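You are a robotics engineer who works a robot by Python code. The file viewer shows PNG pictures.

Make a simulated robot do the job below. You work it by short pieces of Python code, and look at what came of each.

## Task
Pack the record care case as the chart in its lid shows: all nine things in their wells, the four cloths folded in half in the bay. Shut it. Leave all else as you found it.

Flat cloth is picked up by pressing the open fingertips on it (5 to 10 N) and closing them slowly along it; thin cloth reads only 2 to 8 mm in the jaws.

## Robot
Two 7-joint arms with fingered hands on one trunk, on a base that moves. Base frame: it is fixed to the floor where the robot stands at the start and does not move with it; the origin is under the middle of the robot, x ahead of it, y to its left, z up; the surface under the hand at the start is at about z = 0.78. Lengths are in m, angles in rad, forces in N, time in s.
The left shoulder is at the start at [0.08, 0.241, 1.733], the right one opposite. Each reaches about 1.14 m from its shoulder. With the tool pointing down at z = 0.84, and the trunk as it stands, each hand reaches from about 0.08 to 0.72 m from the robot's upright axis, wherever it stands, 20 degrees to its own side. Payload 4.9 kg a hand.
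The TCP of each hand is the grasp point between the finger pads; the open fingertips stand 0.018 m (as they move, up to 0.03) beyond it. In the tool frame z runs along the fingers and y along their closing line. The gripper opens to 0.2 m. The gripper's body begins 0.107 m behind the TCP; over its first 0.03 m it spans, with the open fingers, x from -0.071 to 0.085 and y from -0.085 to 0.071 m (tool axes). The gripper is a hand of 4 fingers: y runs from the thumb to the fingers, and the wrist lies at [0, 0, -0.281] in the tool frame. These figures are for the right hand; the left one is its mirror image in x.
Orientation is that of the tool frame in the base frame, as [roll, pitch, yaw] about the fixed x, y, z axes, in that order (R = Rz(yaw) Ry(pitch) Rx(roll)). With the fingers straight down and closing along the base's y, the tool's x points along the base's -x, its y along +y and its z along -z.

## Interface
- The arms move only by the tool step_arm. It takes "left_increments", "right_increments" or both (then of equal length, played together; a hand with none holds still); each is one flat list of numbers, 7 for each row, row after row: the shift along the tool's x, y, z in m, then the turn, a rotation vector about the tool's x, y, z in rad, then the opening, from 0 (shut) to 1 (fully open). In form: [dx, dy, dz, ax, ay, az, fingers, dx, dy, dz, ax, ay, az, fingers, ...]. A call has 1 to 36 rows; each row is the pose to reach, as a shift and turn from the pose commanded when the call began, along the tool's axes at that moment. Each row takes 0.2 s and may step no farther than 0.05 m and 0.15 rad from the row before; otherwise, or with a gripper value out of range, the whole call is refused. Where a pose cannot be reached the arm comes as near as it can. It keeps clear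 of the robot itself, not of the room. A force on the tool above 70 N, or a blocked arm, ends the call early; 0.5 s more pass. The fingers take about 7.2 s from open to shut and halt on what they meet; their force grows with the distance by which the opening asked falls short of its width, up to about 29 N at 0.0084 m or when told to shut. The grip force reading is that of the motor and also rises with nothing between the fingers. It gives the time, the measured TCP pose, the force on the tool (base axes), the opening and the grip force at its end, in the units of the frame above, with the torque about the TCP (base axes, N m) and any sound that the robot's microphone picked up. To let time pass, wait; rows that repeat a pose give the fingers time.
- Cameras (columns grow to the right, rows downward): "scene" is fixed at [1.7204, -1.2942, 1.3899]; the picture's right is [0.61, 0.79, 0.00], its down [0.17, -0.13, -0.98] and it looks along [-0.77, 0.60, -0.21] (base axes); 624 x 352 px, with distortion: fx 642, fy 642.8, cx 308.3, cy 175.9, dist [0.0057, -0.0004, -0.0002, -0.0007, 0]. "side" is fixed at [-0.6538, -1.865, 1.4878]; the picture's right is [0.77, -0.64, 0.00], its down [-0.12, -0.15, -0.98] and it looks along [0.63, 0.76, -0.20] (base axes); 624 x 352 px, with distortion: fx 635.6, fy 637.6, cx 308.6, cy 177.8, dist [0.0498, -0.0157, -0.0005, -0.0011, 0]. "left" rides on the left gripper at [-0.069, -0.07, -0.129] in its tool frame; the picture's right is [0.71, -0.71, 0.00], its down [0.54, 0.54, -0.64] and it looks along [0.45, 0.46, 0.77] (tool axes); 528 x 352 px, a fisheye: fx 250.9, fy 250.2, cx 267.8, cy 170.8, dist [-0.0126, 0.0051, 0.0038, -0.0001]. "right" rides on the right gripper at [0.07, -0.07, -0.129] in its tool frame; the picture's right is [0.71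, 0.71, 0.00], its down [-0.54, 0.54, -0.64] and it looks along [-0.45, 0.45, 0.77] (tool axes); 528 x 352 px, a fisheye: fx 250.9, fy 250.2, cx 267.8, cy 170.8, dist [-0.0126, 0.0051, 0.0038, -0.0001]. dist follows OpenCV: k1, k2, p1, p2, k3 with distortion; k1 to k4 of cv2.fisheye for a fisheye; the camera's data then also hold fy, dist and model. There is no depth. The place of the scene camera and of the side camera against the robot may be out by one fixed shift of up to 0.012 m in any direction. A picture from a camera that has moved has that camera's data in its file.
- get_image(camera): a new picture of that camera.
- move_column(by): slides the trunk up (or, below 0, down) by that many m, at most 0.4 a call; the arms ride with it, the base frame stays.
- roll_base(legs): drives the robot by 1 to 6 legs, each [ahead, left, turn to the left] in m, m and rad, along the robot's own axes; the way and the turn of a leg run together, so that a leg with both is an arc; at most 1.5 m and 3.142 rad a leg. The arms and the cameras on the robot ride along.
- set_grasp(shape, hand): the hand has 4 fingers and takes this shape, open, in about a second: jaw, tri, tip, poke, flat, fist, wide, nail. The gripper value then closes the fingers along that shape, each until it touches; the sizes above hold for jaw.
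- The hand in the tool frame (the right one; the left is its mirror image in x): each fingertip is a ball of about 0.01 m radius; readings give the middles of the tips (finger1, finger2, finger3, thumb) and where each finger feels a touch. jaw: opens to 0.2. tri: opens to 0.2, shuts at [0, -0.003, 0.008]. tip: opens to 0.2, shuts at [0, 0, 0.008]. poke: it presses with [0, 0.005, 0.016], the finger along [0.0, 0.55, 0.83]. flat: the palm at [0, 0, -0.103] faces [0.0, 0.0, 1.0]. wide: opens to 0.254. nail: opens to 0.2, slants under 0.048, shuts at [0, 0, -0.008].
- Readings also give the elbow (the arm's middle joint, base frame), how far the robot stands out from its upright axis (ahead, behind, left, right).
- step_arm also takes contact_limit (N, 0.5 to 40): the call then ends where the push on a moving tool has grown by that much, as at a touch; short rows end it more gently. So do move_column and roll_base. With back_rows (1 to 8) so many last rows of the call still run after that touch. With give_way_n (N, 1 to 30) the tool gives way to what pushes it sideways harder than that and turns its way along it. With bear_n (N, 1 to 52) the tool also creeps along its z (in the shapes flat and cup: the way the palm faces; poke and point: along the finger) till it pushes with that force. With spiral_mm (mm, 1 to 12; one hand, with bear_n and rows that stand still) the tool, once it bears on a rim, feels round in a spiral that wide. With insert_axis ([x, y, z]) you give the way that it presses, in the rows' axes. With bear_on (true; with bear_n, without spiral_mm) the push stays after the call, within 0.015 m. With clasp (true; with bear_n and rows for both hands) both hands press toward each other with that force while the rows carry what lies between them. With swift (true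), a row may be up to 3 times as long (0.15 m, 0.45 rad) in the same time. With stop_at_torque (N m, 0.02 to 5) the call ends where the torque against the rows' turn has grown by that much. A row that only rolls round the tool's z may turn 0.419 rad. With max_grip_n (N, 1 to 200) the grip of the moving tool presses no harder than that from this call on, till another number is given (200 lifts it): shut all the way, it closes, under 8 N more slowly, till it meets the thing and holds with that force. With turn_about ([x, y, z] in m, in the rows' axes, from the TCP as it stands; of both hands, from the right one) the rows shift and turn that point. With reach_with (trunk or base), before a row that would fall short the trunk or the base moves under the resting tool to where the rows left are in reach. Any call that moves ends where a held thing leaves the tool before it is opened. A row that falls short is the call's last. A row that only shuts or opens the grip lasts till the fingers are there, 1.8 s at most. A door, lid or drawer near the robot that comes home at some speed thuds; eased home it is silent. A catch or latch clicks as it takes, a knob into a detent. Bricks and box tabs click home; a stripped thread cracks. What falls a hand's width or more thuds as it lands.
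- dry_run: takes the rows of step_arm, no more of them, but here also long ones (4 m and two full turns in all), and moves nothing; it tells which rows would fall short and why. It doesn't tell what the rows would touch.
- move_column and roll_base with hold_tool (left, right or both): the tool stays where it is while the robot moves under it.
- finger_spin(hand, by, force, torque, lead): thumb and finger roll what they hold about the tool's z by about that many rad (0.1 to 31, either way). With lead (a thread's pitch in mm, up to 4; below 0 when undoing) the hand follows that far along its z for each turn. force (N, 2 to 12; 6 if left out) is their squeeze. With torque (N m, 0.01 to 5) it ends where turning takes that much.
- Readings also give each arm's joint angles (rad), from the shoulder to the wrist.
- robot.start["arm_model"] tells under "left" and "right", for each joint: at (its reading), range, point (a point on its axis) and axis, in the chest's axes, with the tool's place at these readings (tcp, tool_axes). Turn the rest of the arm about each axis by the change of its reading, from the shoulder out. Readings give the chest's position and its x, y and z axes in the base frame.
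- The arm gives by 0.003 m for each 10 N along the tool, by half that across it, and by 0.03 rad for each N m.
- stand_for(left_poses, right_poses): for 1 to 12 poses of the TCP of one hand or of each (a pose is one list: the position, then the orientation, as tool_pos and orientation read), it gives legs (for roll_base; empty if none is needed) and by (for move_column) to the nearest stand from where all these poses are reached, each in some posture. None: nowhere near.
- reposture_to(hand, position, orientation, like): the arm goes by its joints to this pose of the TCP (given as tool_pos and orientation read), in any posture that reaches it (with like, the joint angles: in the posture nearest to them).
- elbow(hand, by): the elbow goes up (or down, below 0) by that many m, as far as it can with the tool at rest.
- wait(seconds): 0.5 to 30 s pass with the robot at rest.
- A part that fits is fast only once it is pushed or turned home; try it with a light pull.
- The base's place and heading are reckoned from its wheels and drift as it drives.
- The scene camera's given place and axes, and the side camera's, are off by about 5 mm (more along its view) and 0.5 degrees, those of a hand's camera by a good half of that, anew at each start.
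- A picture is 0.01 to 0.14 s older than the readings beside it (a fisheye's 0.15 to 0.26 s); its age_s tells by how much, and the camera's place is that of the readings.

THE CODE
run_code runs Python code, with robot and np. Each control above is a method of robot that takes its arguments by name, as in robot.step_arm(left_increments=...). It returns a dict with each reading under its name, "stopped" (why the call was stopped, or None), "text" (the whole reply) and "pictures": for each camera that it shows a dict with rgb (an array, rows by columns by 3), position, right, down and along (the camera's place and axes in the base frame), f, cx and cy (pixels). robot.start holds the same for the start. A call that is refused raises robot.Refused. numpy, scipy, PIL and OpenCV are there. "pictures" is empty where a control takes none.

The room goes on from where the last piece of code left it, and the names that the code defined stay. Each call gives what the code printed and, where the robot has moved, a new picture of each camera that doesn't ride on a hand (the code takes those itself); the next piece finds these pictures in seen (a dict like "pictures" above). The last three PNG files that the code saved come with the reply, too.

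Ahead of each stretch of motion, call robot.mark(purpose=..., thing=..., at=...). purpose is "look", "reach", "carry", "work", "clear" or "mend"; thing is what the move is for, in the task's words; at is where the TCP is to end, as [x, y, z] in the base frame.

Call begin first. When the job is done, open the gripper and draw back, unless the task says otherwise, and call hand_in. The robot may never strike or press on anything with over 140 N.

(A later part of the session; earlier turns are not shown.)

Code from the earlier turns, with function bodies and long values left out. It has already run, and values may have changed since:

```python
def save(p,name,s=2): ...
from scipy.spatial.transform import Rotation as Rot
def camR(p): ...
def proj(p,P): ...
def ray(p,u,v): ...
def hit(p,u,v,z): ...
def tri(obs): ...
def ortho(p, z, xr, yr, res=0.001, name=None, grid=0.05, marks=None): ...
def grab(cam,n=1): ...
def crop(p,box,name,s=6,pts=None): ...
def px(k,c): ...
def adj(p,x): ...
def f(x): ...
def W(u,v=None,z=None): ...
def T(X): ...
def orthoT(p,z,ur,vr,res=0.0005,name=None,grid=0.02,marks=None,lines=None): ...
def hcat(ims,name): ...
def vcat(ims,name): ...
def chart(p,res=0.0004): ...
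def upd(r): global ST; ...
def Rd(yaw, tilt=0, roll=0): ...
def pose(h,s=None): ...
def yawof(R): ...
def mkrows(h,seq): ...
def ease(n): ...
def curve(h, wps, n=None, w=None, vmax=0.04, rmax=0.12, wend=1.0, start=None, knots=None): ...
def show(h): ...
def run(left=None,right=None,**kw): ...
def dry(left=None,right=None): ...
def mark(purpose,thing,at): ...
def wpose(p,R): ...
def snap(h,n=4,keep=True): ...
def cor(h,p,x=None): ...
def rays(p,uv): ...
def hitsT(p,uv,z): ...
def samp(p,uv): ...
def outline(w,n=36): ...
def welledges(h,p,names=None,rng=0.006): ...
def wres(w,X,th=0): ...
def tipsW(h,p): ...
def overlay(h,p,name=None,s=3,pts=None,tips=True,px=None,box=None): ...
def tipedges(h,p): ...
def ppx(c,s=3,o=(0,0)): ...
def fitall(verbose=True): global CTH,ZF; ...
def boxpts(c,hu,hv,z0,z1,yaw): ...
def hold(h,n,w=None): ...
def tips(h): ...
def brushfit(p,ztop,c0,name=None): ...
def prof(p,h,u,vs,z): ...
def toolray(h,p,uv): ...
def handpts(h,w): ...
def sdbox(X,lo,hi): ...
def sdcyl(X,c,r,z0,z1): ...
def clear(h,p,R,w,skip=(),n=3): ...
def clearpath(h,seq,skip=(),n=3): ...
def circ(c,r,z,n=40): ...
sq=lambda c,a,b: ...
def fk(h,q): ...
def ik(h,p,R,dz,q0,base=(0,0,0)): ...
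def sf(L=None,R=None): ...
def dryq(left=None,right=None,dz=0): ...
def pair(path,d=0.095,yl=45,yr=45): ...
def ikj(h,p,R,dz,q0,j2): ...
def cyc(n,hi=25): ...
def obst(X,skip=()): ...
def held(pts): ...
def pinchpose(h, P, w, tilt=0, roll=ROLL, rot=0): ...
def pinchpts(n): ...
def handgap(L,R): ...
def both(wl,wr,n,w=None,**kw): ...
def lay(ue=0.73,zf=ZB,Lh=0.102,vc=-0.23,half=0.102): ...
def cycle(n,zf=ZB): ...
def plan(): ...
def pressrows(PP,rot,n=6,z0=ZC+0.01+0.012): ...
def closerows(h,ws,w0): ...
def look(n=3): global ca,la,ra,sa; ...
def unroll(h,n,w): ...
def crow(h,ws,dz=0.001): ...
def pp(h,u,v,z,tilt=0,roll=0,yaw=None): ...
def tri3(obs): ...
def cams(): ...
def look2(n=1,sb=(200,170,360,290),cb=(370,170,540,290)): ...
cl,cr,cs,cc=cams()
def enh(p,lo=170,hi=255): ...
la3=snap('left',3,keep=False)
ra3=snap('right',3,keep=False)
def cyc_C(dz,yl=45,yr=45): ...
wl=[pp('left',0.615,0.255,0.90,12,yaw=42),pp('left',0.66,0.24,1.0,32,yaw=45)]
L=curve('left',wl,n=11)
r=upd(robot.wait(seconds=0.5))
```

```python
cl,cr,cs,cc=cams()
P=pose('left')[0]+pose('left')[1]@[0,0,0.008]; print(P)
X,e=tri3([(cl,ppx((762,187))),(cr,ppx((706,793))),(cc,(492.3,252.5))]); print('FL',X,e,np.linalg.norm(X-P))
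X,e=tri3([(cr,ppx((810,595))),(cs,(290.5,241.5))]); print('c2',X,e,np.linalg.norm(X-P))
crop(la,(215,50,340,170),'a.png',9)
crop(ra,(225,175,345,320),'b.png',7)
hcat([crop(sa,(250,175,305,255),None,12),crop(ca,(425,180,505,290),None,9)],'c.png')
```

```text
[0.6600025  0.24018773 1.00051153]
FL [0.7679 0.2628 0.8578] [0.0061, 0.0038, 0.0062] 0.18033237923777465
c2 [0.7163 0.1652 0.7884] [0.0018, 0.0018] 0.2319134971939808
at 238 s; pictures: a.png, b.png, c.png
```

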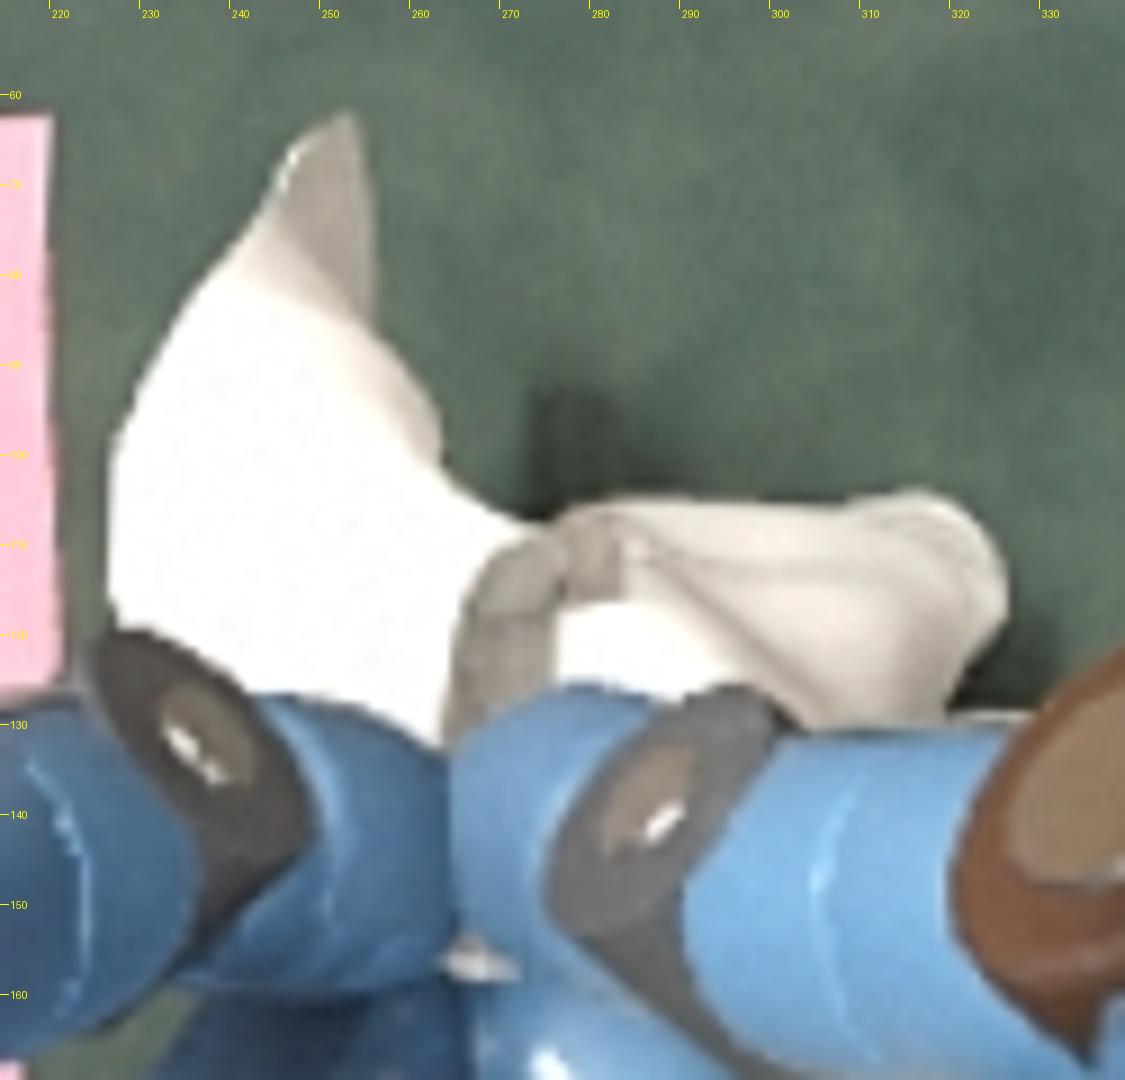

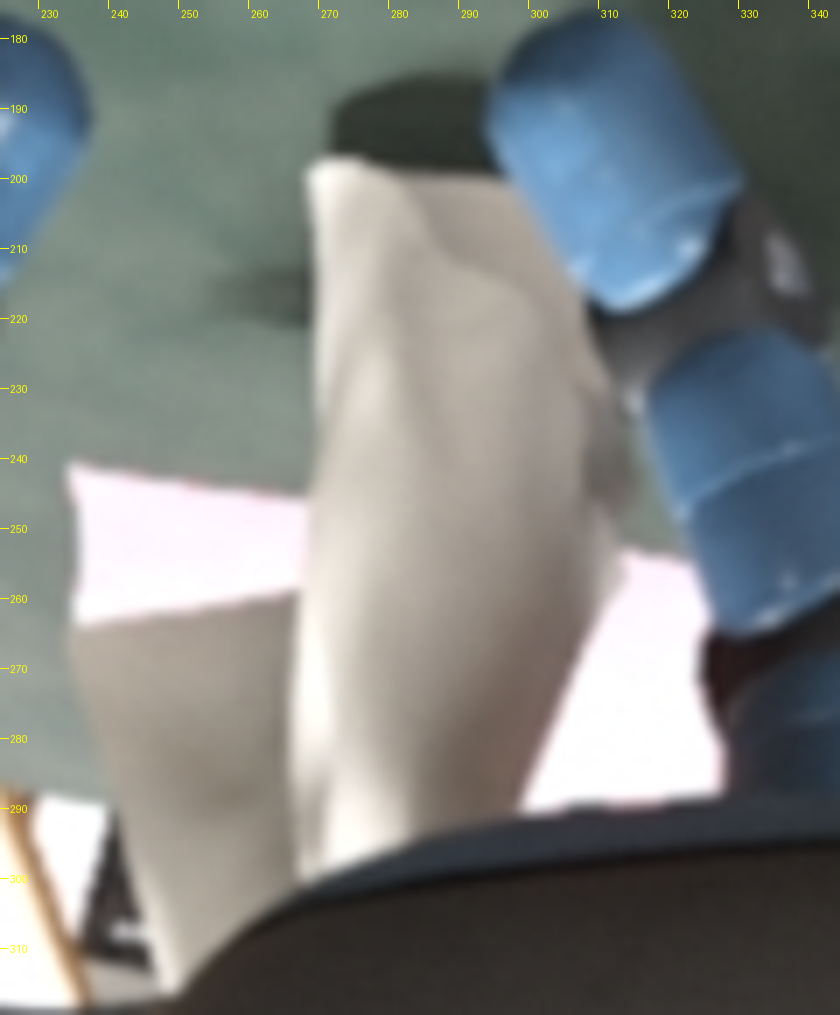

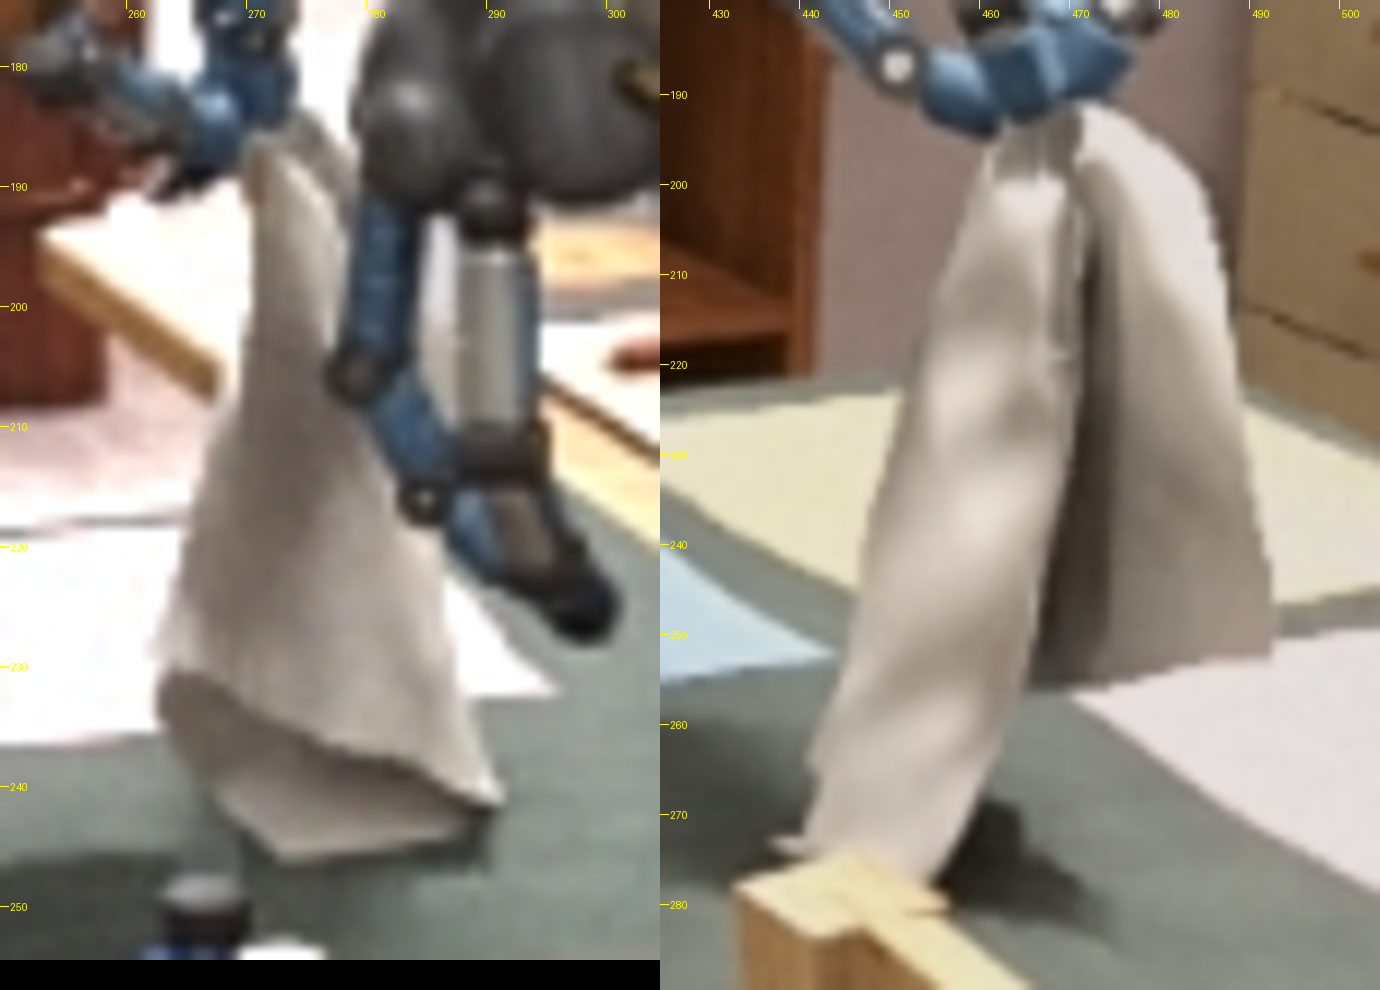

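```python
wl=[pp('left',0.69,0.21,1.06,38),pp('left',0.75,0.15,1.095,42)]
L=curve('left',wl,n=9); dry(L,None); print(handgap(L,hold('right',len(L)))); clearpath('left',L)
mark('mend','white cloth',wl[-1][0])
r=run(L,None); print(r['left_fingertips'])
r=upd(robot.wait(seconds=1.0))
look2(sb=(220,120,380,290),cb=(370,120,540,300))
```

```text
every row is in reach
left fingertips at the last pose, as now bent (base frame): [[0.765, -0.083, 1.1], [0.753, -0.078, 1.094], [0.748, -0.093, 1.09], [0.761, -0.098, 1.101]]
(0.0567, 8)
clear [('lid', (0.1798, 8)), ('lwall', (0.3291, 8)), ('div', (0.3306, 0))]
t 243.6 stopped: None ["left joints allow a turn about the tool's z of: [6.283, -0.873]"]
left T [0.745  0.1494 1.1007] yaw 53.5 z [ 0.67   0.002 -0.742] w 0.0136 gf 20.6 F [ 0.5 -0.7  1.4] tq [0.18 0.49 0.27] q [-0.944, 0.525, 0.564, 1.885, -0.286, -1.571, 2.265]
[[-0.0107, 0.0013, 0.0055], [-0.0005, 0.0112, 0.0016], [0.0126, 0.0029, 0.0054], [-0.0005, -0.0111, 0.0062]]
at 245 s; pictures: scene, side, a.png, b.png, c.png
```

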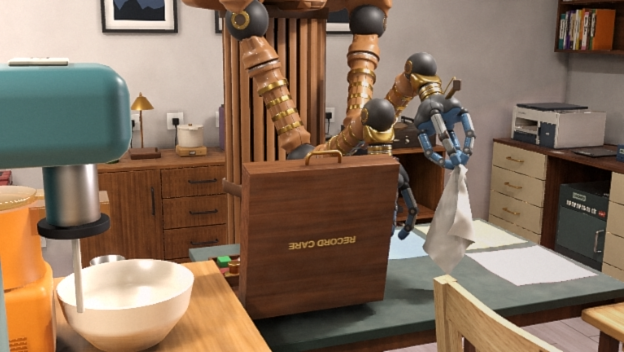

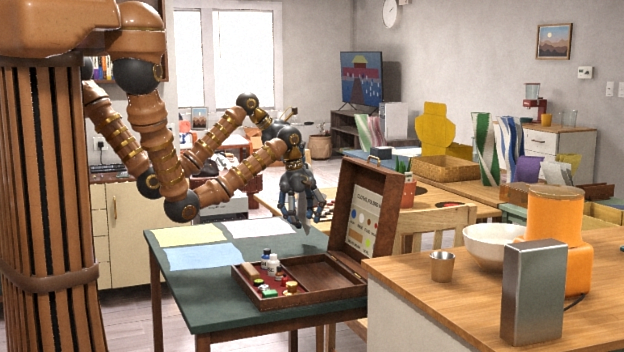

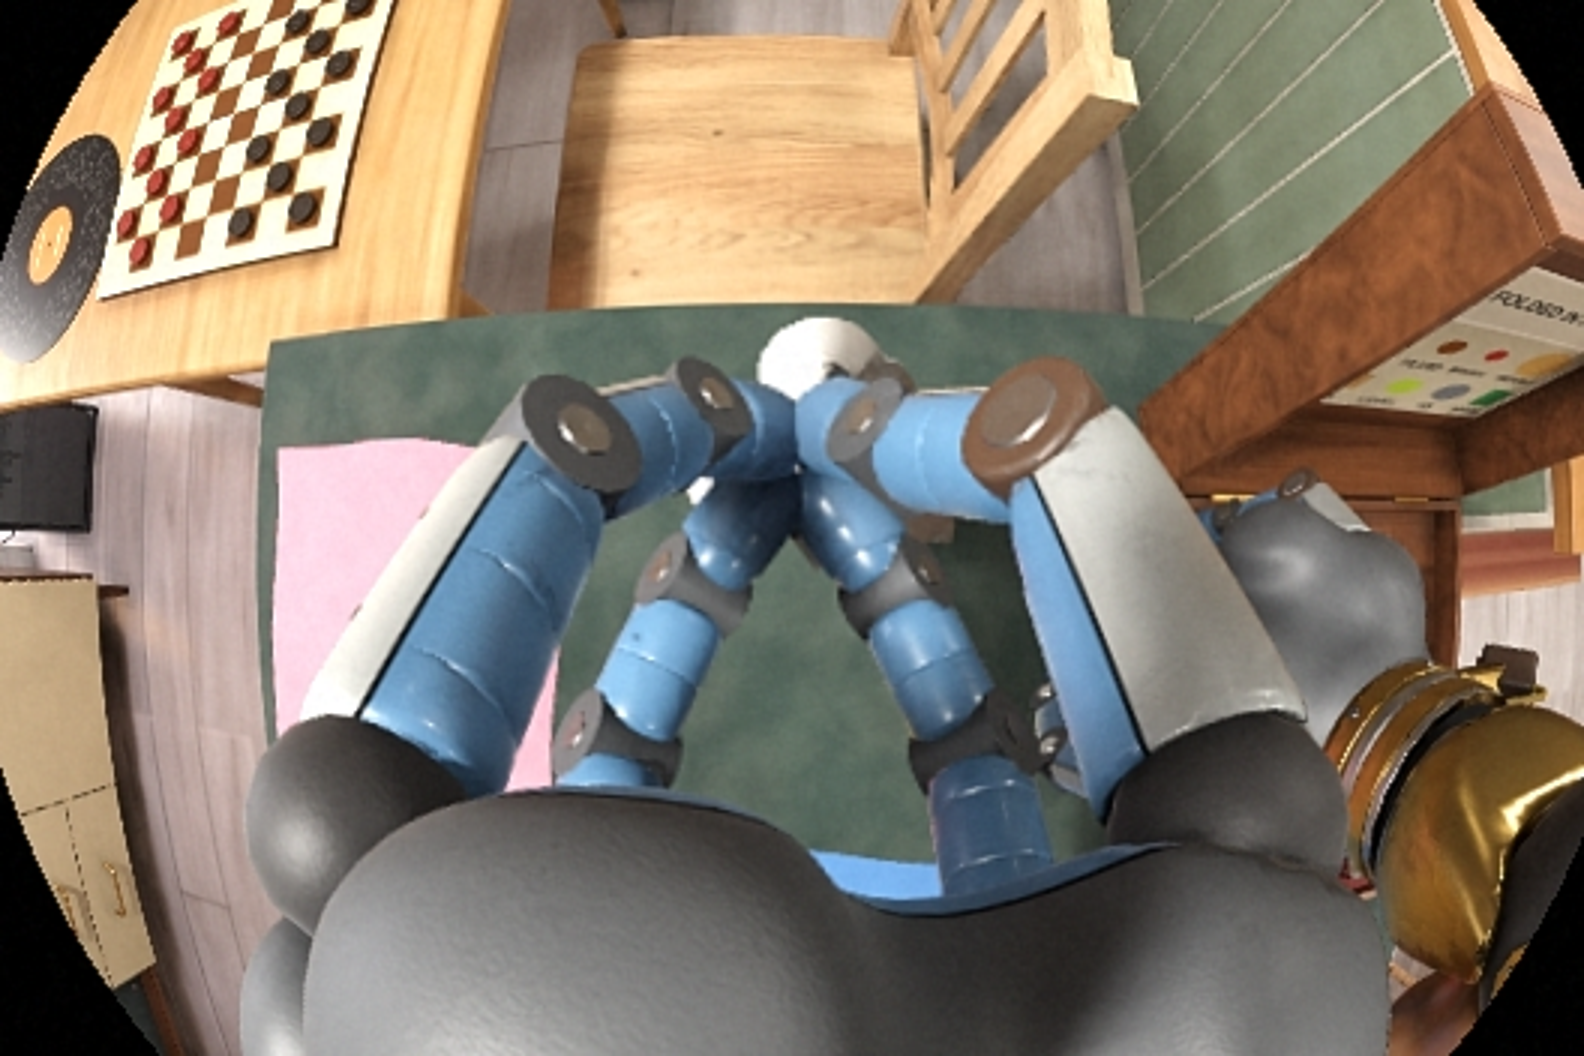

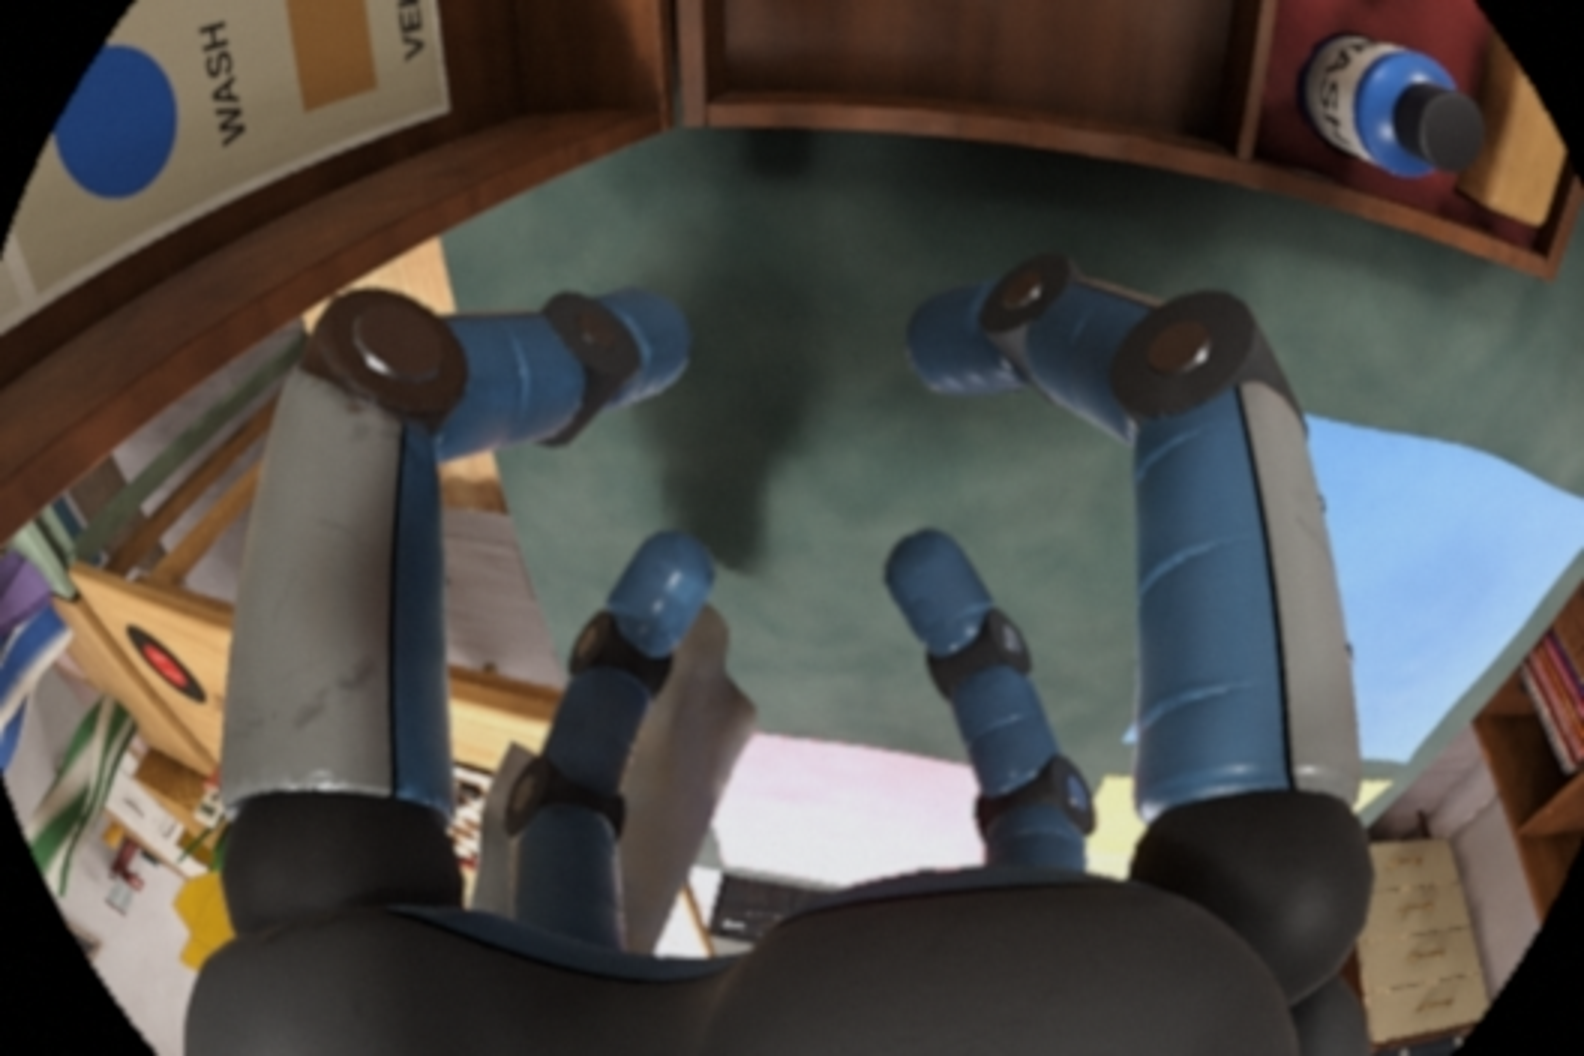

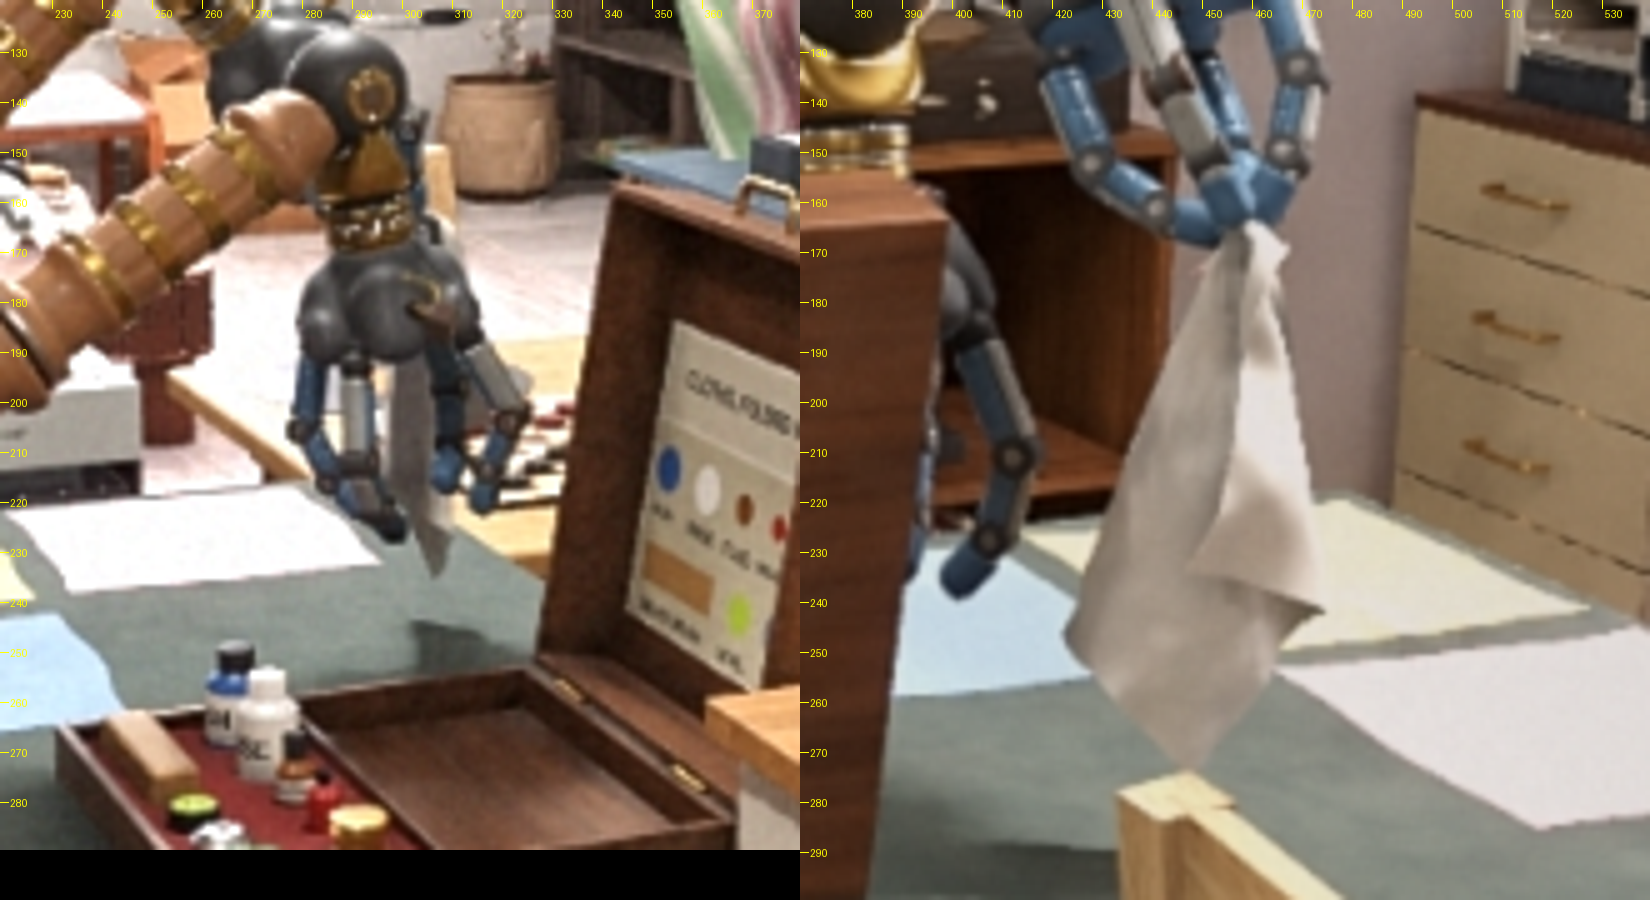

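```python
look(2)
cl,cr,cs,cc=cams()
crop(la,(215,90,345,220),'a.png',8)
crop(ra,(140,180,280,330),'b.png',7)
hcat([crop(sa,(280,160,335,255),None,10),crop(ca,(410,150,490,290),None,7)],'c.png')
```

```text
at 245 s; pictures: a.png, b.png, c.png
```

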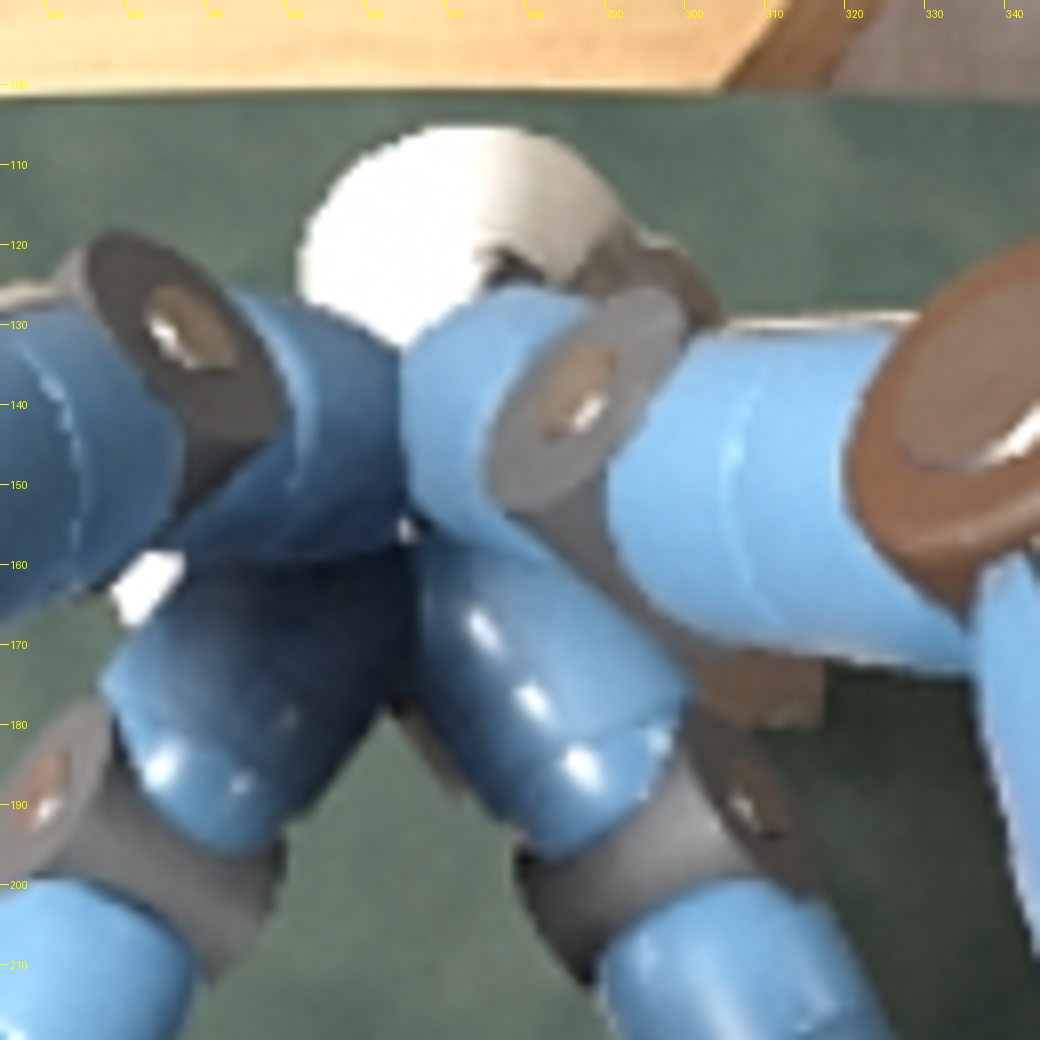

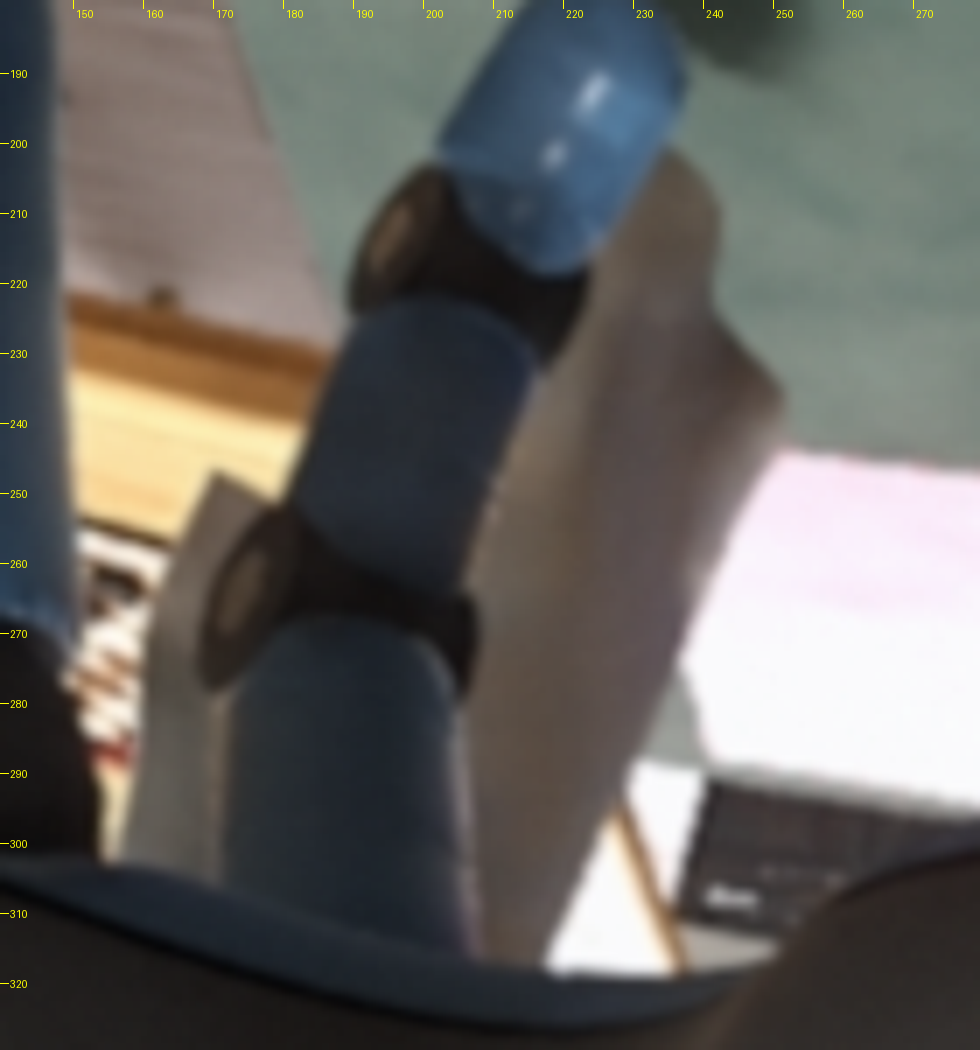

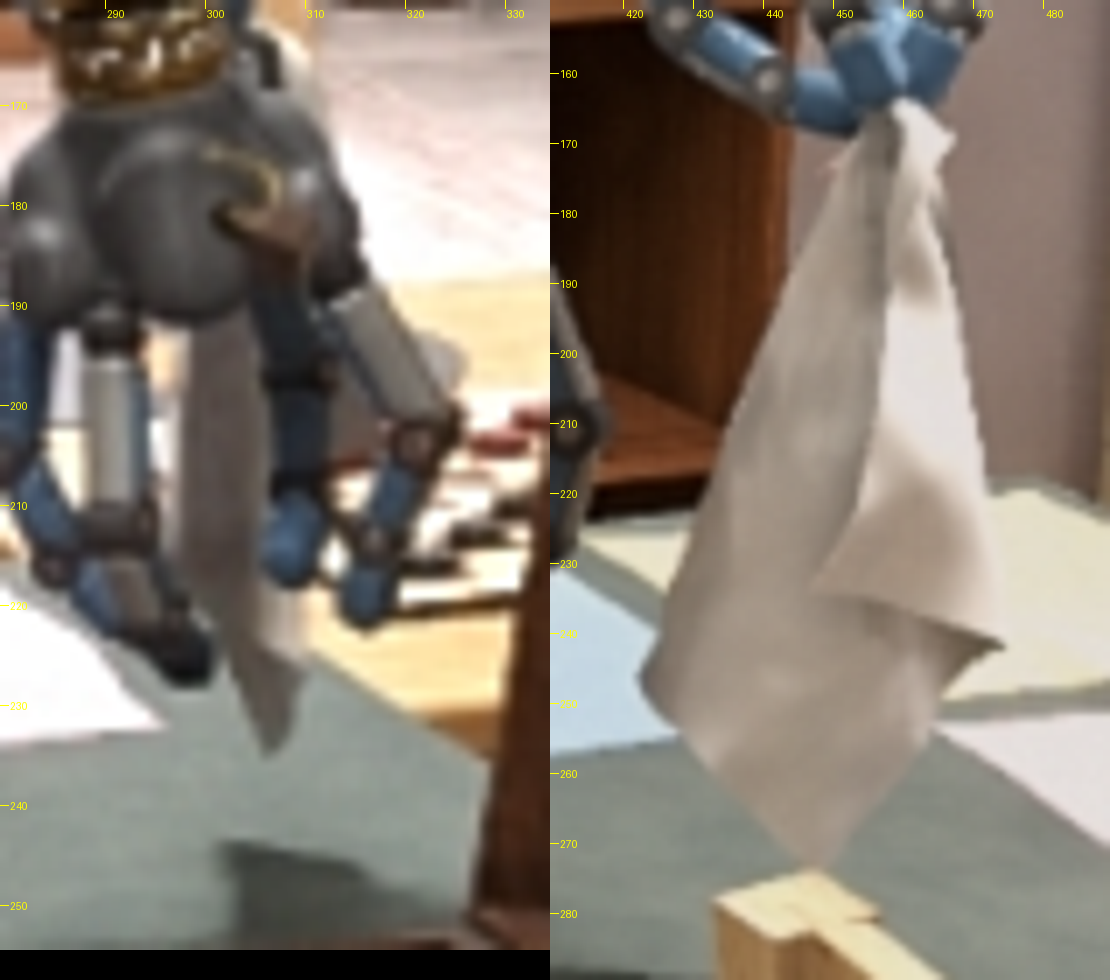

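```python
P=pose('left')[0]+pose('left')[1]@[0,0,0.008]; print(P)
def t3(n,o):
    X,e=tri3(o); print(n,X,e,round(np.linalg.norm(X-P),3)); return X
t3('front',[(cc,(446.5,233.5)),(cr,(170,247))])
t3('FR',[(cc,(447,274)),(cs,(306.5,235))])
t3('rfold',[(cc,(422.5,247)),(cr,(238,203))])
t3('rfold2',[(cc,(422.5,247)),(cl,(317,180))])
t3('back',[(cr,(251.5,237)),(cl,(271.5,189))])
t3('back2',[(cr,(251.5,237)),(cs,(296,217))])
t3('back3',[(cl,(271.5,189)),(cs,(296,217))])
t3('lfold',[(cc,(474.5,242)),(cl,(230,166))])
t3('backL',[(cr,(251.5,237)),(cl,(230,166))])
t3('backL2',[(cr,(251.5,237)),(cc,(474.5,242))])
t3('backR',[(cr,(251.5,237)),(cl,(317,180))])
```

```text
[0.75022707 0.1498254  1.09466469]
front [0.8006 0.1044 0.9368] [0.0007, 0.0007] 0.172
FR [0.7671 0.1352 0.817 ] [0.0, 0.0] 0.279
rfold [0.7357 0.0774 0.8848] [0.001, 0.001] 0.222
rfold2 [0.7324 0.0764 0.8855] [0.0032, 0.0032] 0.222
back [0.7211 0.1426 0.88  ] [0.0041, 0.0041] 0.217
back2 [0.721  0.1209 0.894 ] [0.0001, 0.0001] 0.205
back3 [0.7226 0.1417 0.8888] [0.0055, 0.0055] 0.208
lfold [0.7559 0.2121 0.8872] [0.0063, 0.0063] 0.217
backL [0.7478 0.217  0.8287] [0.008, 0.008] 0.274
backL2 [0.7387 0.2171 0.8597] [0.0253, 0.0253] 0.245
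backR [0.7222 0.0818 0.9194] [0.0086, 0.0086] 0.19
at 245 s; pictures: none, as the robot has not moved
```

```python
def RZ(a): return Rot.from_euler('z',np.radians(a)).as_matrix()
def pq(P,R): return np.array(P,float)-R@np.array([0,0,0.008]),R
rel=np.array([0.8006,0.1044,0.9368])-P
for rot,PL in ((-35,(0.67,0.21,1.09)),):
    FLp=np.array(PL)+RZ(rot)@rel; print(FLp)
    Lp=pq(PL,RZ(rot)@Rd(45,42))
    for yaw in (45,-45):
      for roll in (55,70):
        Rr=RZ(rot+15)@Rd(yaw,0,roll); d=Rr[:,2]
        seq=[pq(FLp-0.09*d,Rr),pq(FLp+0.015*d,Rr),pq((0.68,0.04,1.04),Rd(yaw,30,25))]
        for dz in (0,0.05):
            print(yaw,roll,dz,dryq([Lp]*3,seq,dz)[:260])
        print('  gap',handgap([Lp+(0,)]*3,[s+(0.25,) for s in seq]),clear('right',seq[0][0],Rr,0.05))
```

```text
[0.68520815 0.14389697 0.93213531]
45 55 0 every row is in reach
45 55 0.05 every row is in reach
  gap (0.0786, 1) [('lid', 0.1012), ('wash', 0.1123), ('rinse', 0.1361)]
45 70 0 every row is in reach
45 70 0.05 every row is in reach
  gap (0.0917, 1) [('wash', 0.0574), ('lwall', 0.0835), ('div', 0.085)]
-45 55 0 every row is in reach
-45 55 0.05 every row is in reach
  gap (0.0786, 1) [('lid', 0.1012), ('wash', 0.1546), ('lwall', 0.1549)]
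-45 70 0 every row is in reach
-45 70 0.05 every row is in reach
  gap (0.0917, 1) [('lid', 0.0938), ('wash', 0.1012), ('lwall', 0.115)]
at 245 s; pictures: scene, side
```

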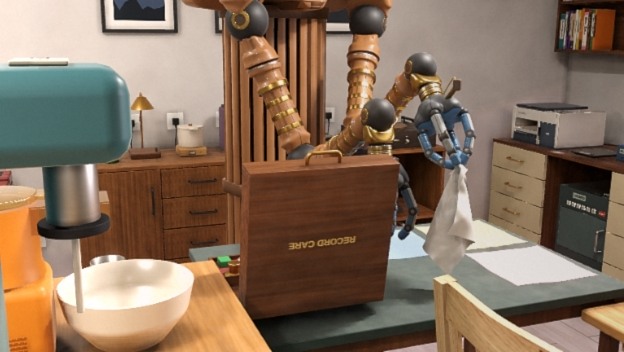

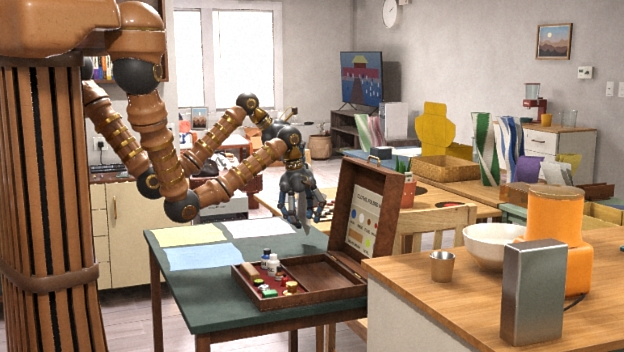

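```python
rot=-35; PL=(0.67,0.21,1.09); FLp=np.array(PL)+RZ(rot)@rel
Lp=pq(PL,RZ(rot)@Rd(45,42))
Rg=RZ(-20)@Rd(45,0,70); d=Rg[:,2]
L=curve('left',[Lp],n=18)
R=curve('right',[(np.array([0.665,0.0,0.955]),None),pq(FLp-0.09*d,Rg)],n=18,w=0.045)
print(len(L),len(R),handgap(L,R)); clearpath('right',R); dry(L,R)
mark('mend','white cloth',R[-1][0])
r=run(L,R); print(r['left_fingertips'])
r=upd(robot.wait(seconds=1.5))
look2(n=2,sb=(220,120,380,290),cb=(370,120,540,300))
```

```text
18 18 (0.064, 0)
clear [('lid', (0.0314, 0)), ('wash', (0.0574, 17)), ('lwall', (0.0835, 17))]
every row is in reach
left fingertips at the last pose, as now bent (base frame): [[0.71, -0.005, 1.096], [0.703, 0.006, 1.09], [0.69, -0.003, 1.085], [0.699, -0.015, 1.097]]
right fingertips at the last pose, as now bent (base frame): [[0.612, -0.13, 0.933], [0.626, -0.113, 0.992], [0.676, -0.152, 0.993], [0.662, -0.169, 0.933]]
t 249.9 stopped: None ["left joints allow a turn about the tool's z of: [4.887, -3.142]", "right joints allow a turn about the tool's z of: [4.887, -1.222]"]
left T [0.6662 0.2135 1.0961] yaw 18.3 z [ 0.546 -0.386 -0.744] w 0.0133 gf 19.9 F [ 2.1 -1.3 -0.1] tq [0.51 0.18 0.1 ] q [-0.714, 0.445, 0.648, 2.025, 0.293, -1.874, 1.639]
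right T [0.6535 0.0581 0.9656] yaw -1.6 z [ 0.327  0.881 -0.341] w 0.0451 gf 0.1 F [1.2 1.1 2. ] tq [-0.45  0.23 -0.04] q [-0.883, -0.194, 1.018, 1.953, 1.203, -1.145, -1.857]
[[-0.0085, -0.0005, 0.0054], [-0.0005, 0.0112, 0.0016], [0.0119, 0.0029, 0.0049], [-0.0005, -0.0111, 0.0062]]
at 252 s; pictures: scene, side, a.png, b.png, c.png
```

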